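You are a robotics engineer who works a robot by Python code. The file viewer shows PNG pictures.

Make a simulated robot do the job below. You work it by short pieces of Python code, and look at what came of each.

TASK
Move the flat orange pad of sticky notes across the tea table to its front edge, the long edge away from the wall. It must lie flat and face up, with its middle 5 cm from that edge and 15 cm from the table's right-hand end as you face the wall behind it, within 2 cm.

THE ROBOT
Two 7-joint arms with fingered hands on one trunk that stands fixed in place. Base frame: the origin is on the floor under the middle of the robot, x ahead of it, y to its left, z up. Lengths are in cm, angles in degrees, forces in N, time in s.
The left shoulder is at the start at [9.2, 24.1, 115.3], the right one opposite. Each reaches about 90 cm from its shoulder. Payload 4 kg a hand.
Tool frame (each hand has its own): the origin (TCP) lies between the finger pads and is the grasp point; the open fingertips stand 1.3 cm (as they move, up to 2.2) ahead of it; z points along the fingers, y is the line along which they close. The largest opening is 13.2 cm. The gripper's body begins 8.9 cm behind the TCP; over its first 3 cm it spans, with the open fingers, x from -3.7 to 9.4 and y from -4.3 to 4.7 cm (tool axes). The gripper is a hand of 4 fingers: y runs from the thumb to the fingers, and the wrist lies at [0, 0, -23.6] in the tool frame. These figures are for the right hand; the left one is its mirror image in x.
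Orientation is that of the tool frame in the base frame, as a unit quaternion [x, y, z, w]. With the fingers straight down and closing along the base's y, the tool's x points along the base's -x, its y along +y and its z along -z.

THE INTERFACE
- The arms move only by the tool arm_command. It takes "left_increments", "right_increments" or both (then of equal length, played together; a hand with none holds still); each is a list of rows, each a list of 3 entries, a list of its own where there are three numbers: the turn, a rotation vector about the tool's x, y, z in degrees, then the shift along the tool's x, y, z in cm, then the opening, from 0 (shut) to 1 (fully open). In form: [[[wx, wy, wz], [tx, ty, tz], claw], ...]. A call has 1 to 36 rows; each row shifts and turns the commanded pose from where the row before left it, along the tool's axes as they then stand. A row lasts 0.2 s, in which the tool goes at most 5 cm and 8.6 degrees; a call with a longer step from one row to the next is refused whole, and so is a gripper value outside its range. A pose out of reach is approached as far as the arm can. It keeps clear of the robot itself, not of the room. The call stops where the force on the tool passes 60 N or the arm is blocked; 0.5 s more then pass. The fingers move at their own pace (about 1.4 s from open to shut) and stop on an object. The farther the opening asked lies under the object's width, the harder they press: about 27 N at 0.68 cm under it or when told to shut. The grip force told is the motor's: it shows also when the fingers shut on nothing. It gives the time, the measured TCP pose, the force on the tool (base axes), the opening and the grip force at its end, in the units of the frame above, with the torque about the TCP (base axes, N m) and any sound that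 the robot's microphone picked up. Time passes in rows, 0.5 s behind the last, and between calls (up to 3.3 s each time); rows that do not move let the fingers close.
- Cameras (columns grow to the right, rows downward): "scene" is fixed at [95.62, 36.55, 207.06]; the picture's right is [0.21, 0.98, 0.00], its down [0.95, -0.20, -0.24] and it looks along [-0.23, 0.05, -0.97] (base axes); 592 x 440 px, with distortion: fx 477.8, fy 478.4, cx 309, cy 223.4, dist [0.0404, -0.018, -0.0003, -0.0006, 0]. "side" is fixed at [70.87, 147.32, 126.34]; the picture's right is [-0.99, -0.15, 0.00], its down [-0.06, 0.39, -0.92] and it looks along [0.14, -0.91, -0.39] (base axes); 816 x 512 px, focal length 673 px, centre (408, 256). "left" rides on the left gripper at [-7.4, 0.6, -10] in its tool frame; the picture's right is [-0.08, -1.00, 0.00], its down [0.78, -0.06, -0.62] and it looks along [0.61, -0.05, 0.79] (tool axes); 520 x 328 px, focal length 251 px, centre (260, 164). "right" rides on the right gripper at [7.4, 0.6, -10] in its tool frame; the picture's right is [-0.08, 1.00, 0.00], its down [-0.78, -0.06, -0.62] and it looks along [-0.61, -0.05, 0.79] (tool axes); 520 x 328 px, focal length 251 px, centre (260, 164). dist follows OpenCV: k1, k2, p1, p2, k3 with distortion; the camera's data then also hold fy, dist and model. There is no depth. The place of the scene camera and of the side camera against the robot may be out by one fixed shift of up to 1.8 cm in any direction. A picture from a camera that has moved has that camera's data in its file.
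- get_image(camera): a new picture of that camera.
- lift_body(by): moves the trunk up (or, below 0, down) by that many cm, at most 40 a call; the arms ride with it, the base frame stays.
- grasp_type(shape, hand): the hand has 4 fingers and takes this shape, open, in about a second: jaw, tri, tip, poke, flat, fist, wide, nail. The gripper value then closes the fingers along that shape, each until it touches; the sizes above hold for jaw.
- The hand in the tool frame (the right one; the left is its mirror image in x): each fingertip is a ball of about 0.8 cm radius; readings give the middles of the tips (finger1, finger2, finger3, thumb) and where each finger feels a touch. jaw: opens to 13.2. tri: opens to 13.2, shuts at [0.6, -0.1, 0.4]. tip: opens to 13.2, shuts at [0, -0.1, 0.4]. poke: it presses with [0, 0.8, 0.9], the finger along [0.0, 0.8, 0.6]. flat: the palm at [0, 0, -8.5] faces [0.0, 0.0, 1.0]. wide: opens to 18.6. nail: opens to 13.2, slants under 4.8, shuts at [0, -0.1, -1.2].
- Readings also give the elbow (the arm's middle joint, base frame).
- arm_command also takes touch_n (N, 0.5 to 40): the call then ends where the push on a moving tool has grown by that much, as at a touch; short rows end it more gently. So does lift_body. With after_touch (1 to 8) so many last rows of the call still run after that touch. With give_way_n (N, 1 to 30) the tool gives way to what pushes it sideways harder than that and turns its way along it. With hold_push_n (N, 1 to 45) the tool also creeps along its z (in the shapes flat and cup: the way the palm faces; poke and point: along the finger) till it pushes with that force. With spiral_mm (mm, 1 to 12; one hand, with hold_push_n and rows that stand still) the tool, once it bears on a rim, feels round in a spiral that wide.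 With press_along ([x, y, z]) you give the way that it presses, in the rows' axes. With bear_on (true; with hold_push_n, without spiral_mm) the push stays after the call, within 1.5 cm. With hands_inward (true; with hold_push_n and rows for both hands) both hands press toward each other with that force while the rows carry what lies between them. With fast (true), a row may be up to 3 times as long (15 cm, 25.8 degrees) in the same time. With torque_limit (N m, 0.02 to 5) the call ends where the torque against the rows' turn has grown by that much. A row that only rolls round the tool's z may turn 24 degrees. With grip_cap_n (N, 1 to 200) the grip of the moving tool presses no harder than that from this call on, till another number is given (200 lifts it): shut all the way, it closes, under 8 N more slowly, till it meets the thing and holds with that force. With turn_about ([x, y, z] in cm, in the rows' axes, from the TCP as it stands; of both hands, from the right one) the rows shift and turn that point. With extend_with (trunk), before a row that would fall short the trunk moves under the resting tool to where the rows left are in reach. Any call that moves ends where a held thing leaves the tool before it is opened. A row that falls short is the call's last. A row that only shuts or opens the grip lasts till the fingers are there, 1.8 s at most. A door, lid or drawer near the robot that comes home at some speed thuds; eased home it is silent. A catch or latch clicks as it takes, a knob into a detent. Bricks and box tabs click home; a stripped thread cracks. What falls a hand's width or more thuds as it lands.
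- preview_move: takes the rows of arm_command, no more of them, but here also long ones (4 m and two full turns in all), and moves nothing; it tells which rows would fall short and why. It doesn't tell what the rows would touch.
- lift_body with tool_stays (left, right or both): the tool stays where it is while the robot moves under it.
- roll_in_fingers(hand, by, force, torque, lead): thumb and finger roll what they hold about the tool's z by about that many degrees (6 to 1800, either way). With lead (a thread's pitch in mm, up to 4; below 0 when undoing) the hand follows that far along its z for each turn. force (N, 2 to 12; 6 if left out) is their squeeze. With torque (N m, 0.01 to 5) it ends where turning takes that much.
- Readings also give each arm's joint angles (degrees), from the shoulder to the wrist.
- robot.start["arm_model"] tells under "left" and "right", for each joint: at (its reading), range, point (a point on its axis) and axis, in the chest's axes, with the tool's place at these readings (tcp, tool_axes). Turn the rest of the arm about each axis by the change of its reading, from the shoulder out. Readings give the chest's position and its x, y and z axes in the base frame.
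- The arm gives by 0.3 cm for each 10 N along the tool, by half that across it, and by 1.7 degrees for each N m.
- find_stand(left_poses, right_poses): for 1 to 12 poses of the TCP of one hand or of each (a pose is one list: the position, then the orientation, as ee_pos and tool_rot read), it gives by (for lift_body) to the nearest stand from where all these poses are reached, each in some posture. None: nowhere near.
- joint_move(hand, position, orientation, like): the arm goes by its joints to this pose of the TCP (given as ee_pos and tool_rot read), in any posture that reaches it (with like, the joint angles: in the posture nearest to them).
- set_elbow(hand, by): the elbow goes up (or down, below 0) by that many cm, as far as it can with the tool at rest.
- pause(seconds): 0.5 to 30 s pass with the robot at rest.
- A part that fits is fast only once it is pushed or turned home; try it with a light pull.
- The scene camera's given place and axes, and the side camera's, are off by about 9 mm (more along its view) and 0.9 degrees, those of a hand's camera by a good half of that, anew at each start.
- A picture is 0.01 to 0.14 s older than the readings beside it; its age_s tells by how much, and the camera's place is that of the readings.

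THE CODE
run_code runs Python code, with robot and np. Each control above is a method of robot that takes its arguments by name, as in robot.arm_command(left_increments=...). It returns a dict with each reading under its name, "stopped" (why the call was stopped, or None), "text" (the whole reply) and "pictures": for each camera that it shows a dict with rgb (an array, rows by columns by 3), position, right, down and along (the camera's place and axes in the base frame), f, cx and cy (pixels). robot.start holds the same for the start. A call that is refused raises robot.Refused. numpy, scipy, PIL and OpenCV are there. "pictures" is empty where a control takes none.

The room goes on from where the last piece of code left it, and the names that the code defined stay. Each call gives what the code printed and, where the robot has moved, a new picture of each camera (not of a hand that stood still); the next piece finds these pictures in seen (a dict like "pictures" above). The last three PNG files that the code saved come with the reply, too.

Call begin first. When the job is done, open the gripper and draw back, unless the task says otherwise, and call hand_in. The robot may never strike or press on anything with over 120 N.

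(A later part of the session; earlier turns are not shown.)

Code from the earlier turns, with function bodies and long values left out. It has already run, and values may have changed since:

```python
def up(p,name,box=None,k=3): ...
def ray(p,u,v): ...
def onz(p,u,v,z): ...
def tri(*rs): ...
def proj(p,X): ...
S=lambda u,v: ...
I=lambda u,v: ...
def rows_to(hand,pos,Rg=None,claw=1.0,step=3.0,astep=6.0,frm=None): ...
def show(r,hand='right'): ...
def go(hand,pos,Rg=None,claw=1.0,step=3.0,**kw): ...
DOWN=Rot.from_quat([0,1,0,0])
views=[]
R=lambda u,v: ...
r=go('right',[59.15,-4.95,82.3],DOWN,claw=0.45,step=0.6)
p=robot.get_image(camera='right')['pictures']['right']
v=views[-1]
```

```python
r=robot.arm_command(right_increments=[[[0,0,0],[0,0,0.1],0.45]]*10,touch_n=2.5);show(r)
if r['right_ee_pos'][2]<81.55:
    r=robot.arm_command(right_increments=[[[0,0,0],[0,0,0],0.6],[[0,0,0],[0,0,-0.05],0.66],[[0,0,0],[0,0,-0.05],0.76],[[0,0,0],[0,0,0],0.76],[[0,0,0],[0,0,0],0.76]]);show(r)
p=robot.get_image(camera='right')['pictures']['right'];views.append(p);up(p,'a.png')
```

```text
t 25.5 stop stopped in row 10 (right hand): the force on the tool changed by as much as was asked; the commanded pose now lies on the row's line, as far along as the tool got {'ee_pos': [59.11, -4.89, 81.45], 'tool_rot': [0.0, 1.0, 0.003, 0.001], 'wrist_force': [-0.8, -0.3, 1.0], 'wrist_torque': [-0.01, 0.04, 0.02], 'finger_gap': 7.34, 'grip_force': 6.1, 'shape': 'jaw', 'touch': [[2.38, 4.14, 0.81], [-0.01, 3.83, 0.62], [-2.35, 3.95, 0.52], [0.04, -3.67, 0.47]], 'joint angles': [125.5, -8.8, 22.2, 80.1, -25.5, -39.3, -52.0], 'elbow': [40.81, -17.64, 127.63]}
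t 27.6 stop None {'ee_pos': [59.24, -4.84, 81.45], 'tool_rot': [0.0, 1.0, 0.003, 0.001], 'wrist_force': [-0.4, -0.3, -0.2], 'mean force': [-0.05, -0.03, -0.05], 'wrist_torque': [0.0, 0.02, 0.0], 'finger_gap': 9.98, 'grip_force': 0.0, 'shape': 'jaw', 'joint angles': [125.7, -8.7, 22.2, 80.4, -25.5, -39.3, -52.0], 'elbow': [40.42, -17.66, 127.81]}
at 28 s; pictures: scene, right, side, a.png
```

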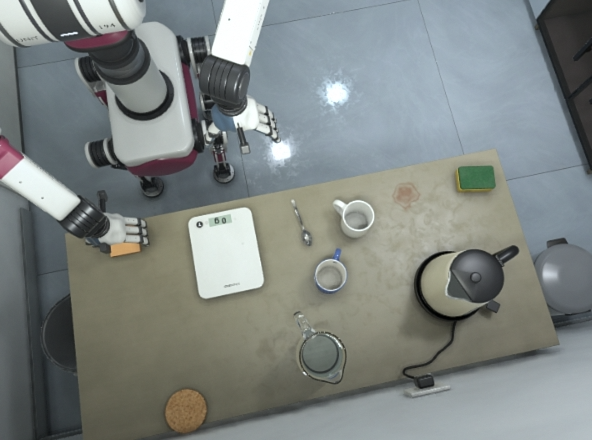

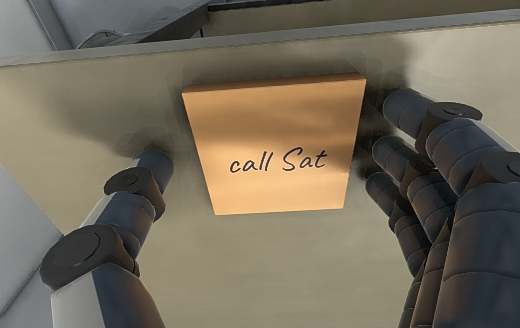

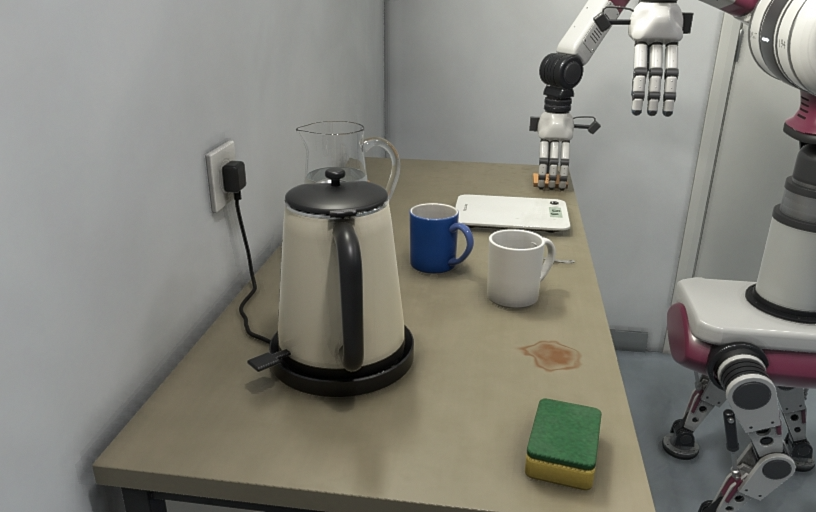

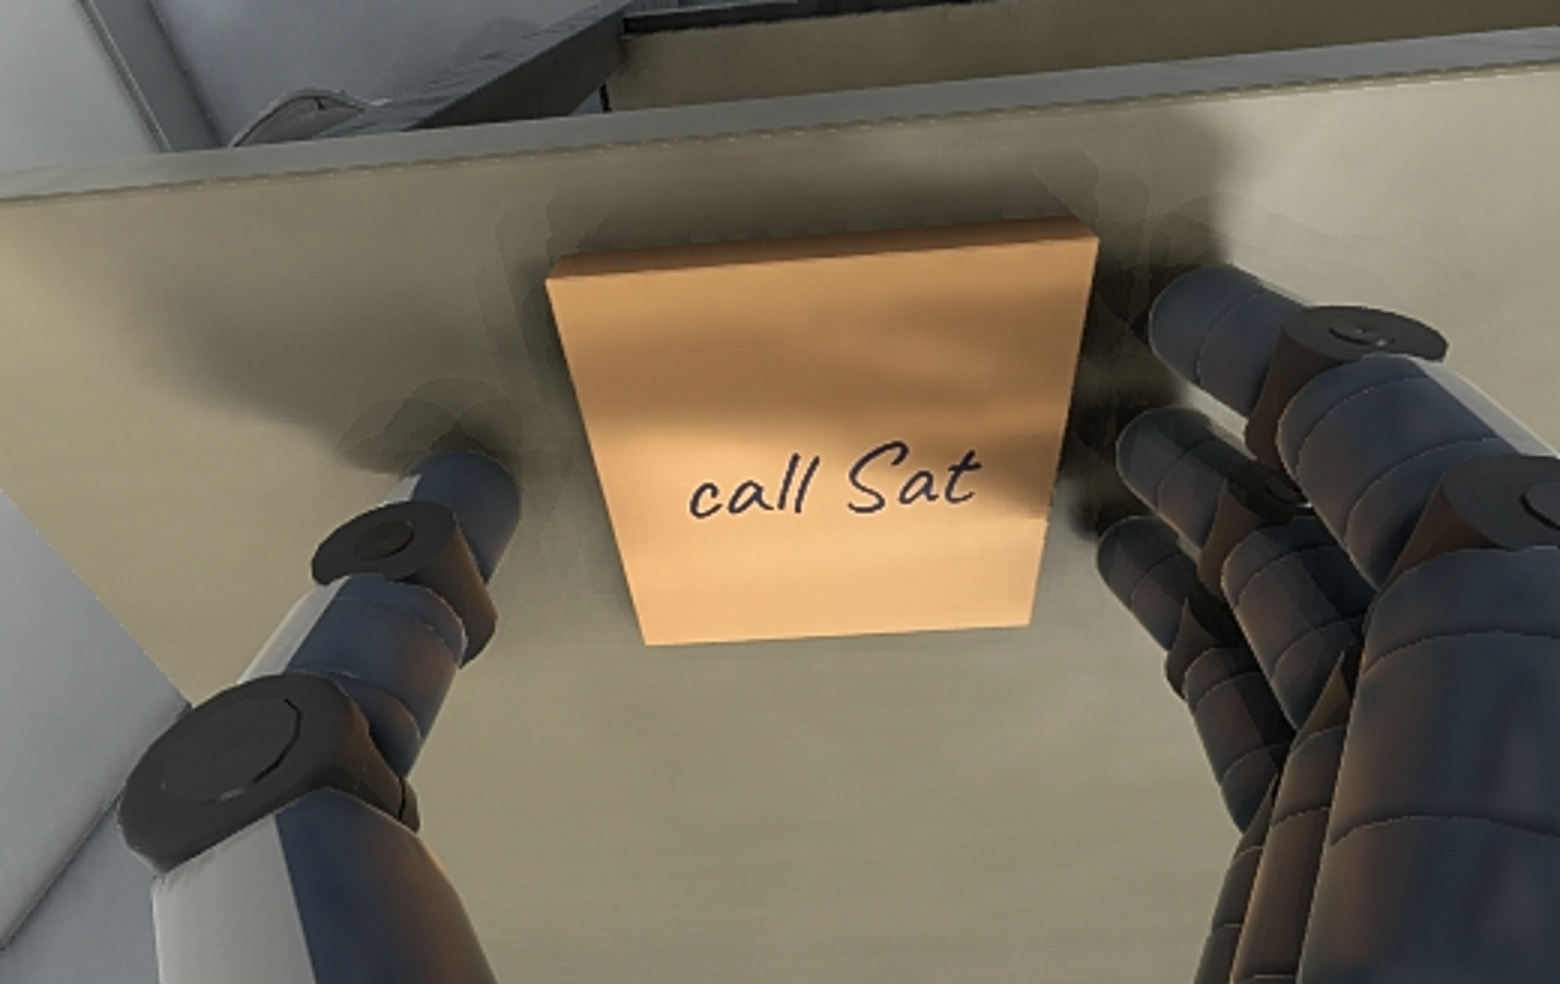

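```python
r=go('right',[59.2,-4.85,88],DOWN,claw=0.76,step=1.2)
r=go('right',[50,-12,100],DOWN,claw=1.0,step=2.5)
vf=robot.get_image(camera='right')['pictures']['right'];up(vf,'a.png')
sf=robot.get_image(camera='scene')['pictures']['scene'];up(sf,'b.png',(40,180,290,440),4)
```

```text
t 29.4 stop None {'ee_pos': [59.03, -4.82, 88.17], 'tool_rot': [0.0, 1.0, 0.001, 0.0], 'wrist_force': [0.1, -0.6, -0.1], 'wrist_torque': [0.01, -0.02, -0.03], 'finger_gap': 9.99, 'grip_force': 0.1, 'shape': 'jaw', 'joint angles': [133.6, -6.9, 25.0, 83.0, -23.8, -45.2, -52.7], 'elbow': [38.87, -18.95, 132.2]}
t 31.3 stop None {'ee_pos': [49.95, -11.78, 99.83], 'tool_rot': [0.0, 1.0, 0.002, 0.001], 'wrist_force': [-1.1, 0.1, 0.8], 'wrist_torque': [0.01, 0.0, 0.01], 'finger_gap': 13.17, 'grip_force': 0.0, 'shape': 'jaw', 'joint angles': [158.4, 5.0, 25.5, 109.5, -23.6, -45.9, -53.1], 'elbow': [28.9, -25.75, 143.52]}
at 31 s; pictures: scene, right, side, a.png, b.png
```

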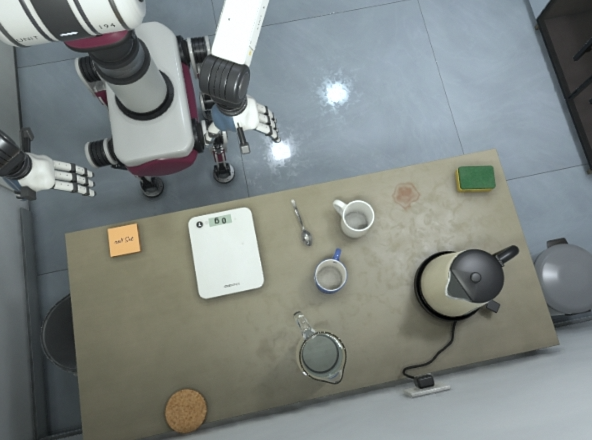

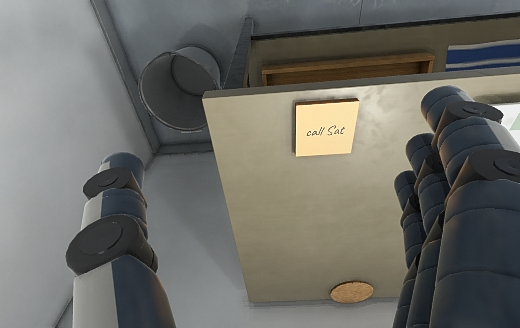

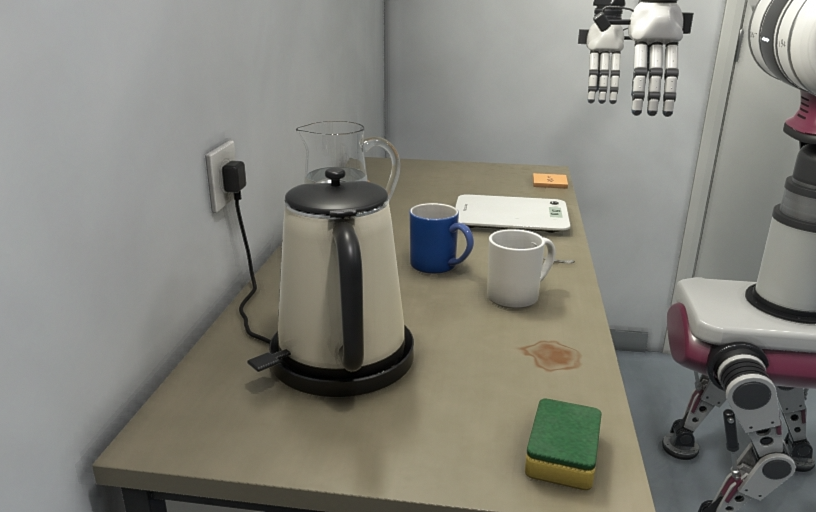

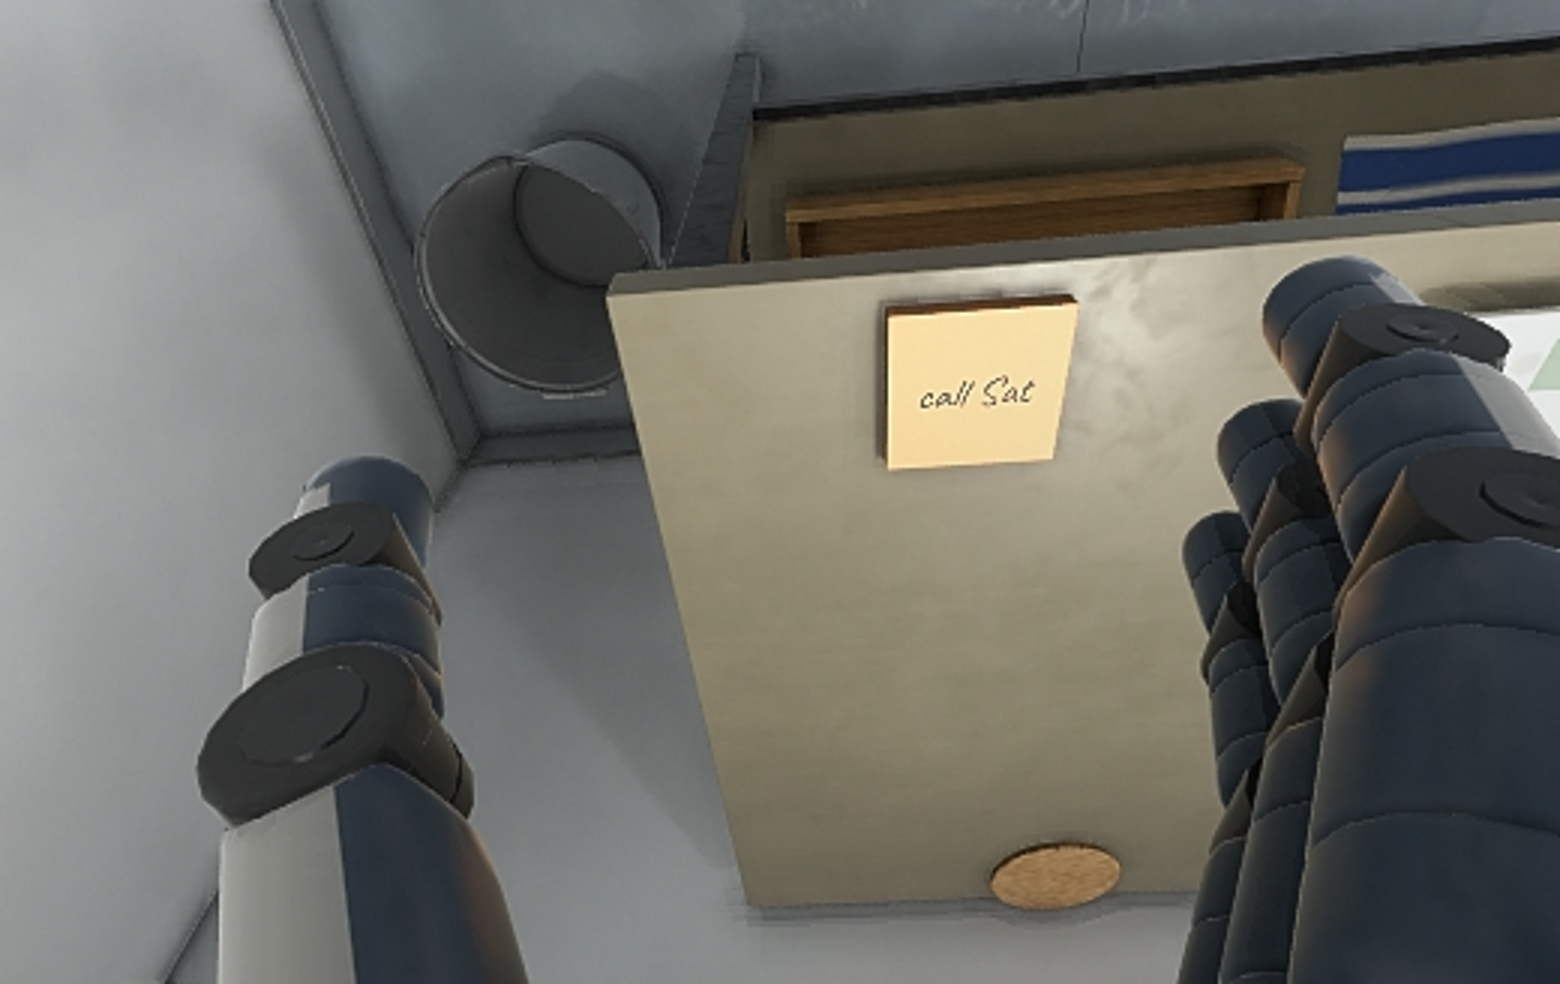

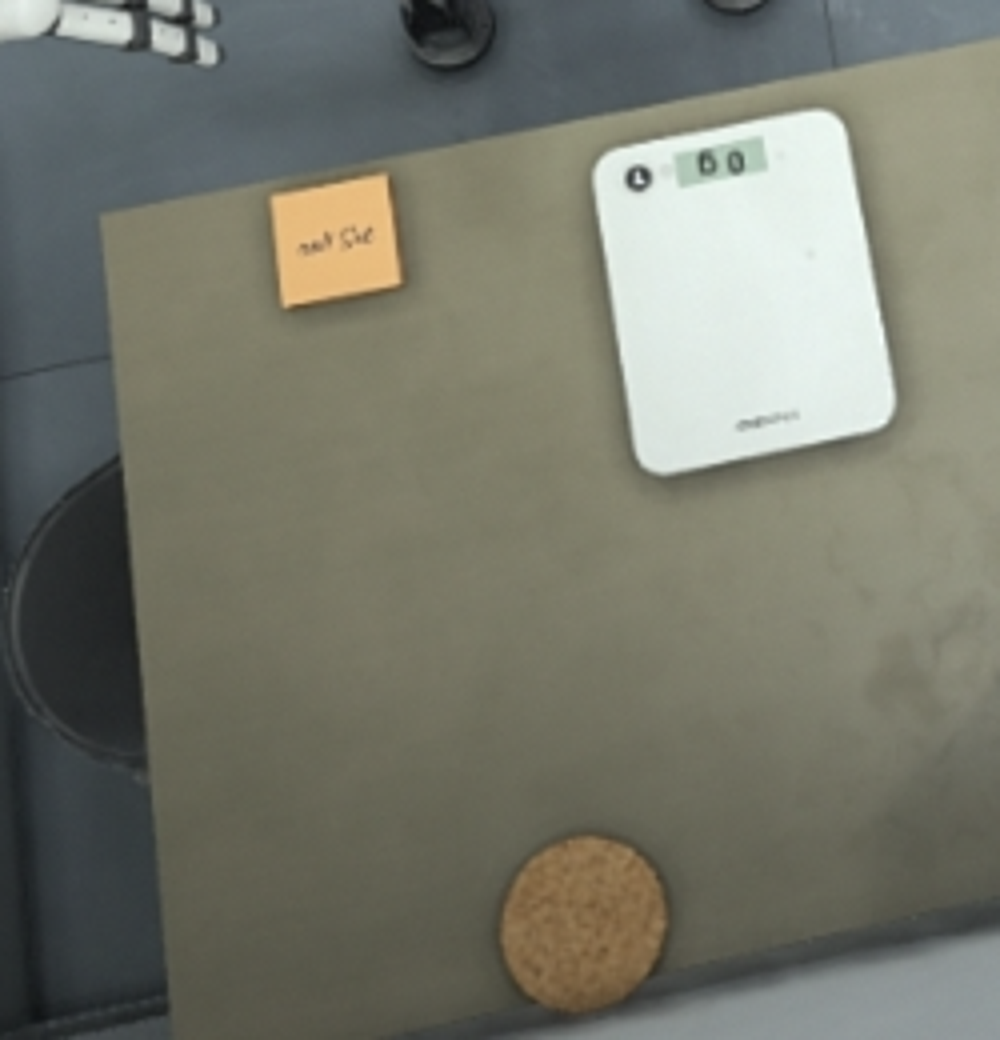

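```python
def meas(p,F,pad,c,f,e,z):
    m=np.mean([onz(p,*F(*a),z+1) for a in pad],0)[:2]
    c,f,e=[onz(p,*F(*a),z)[:2] for a in (c,f,e)]
    d=lambda a:abs((a-c)[0]*(m-c)[1]-(a-c)[1]*(m-c)[0])/np.linalg.norm(a-c)
    print('front %.2f end %.2f'%(d(f),d(e)))
meas(vf,R,[(888,315),(1077,303),(1053,459),(888,469)],(608,296),(1559,223),(749,905),80.7)
meas(sf,S,[(270,196),(386,174),(402,285),(283,307)],(101,215),(999,41),(172,1039),80.5)
```

```text
front 5.18 end 15.16
front 5.13 end 15.36
at 31 s; pictures: none, as the robot has not moved
```

Request:
hand_in()

```text
Handed in.
```

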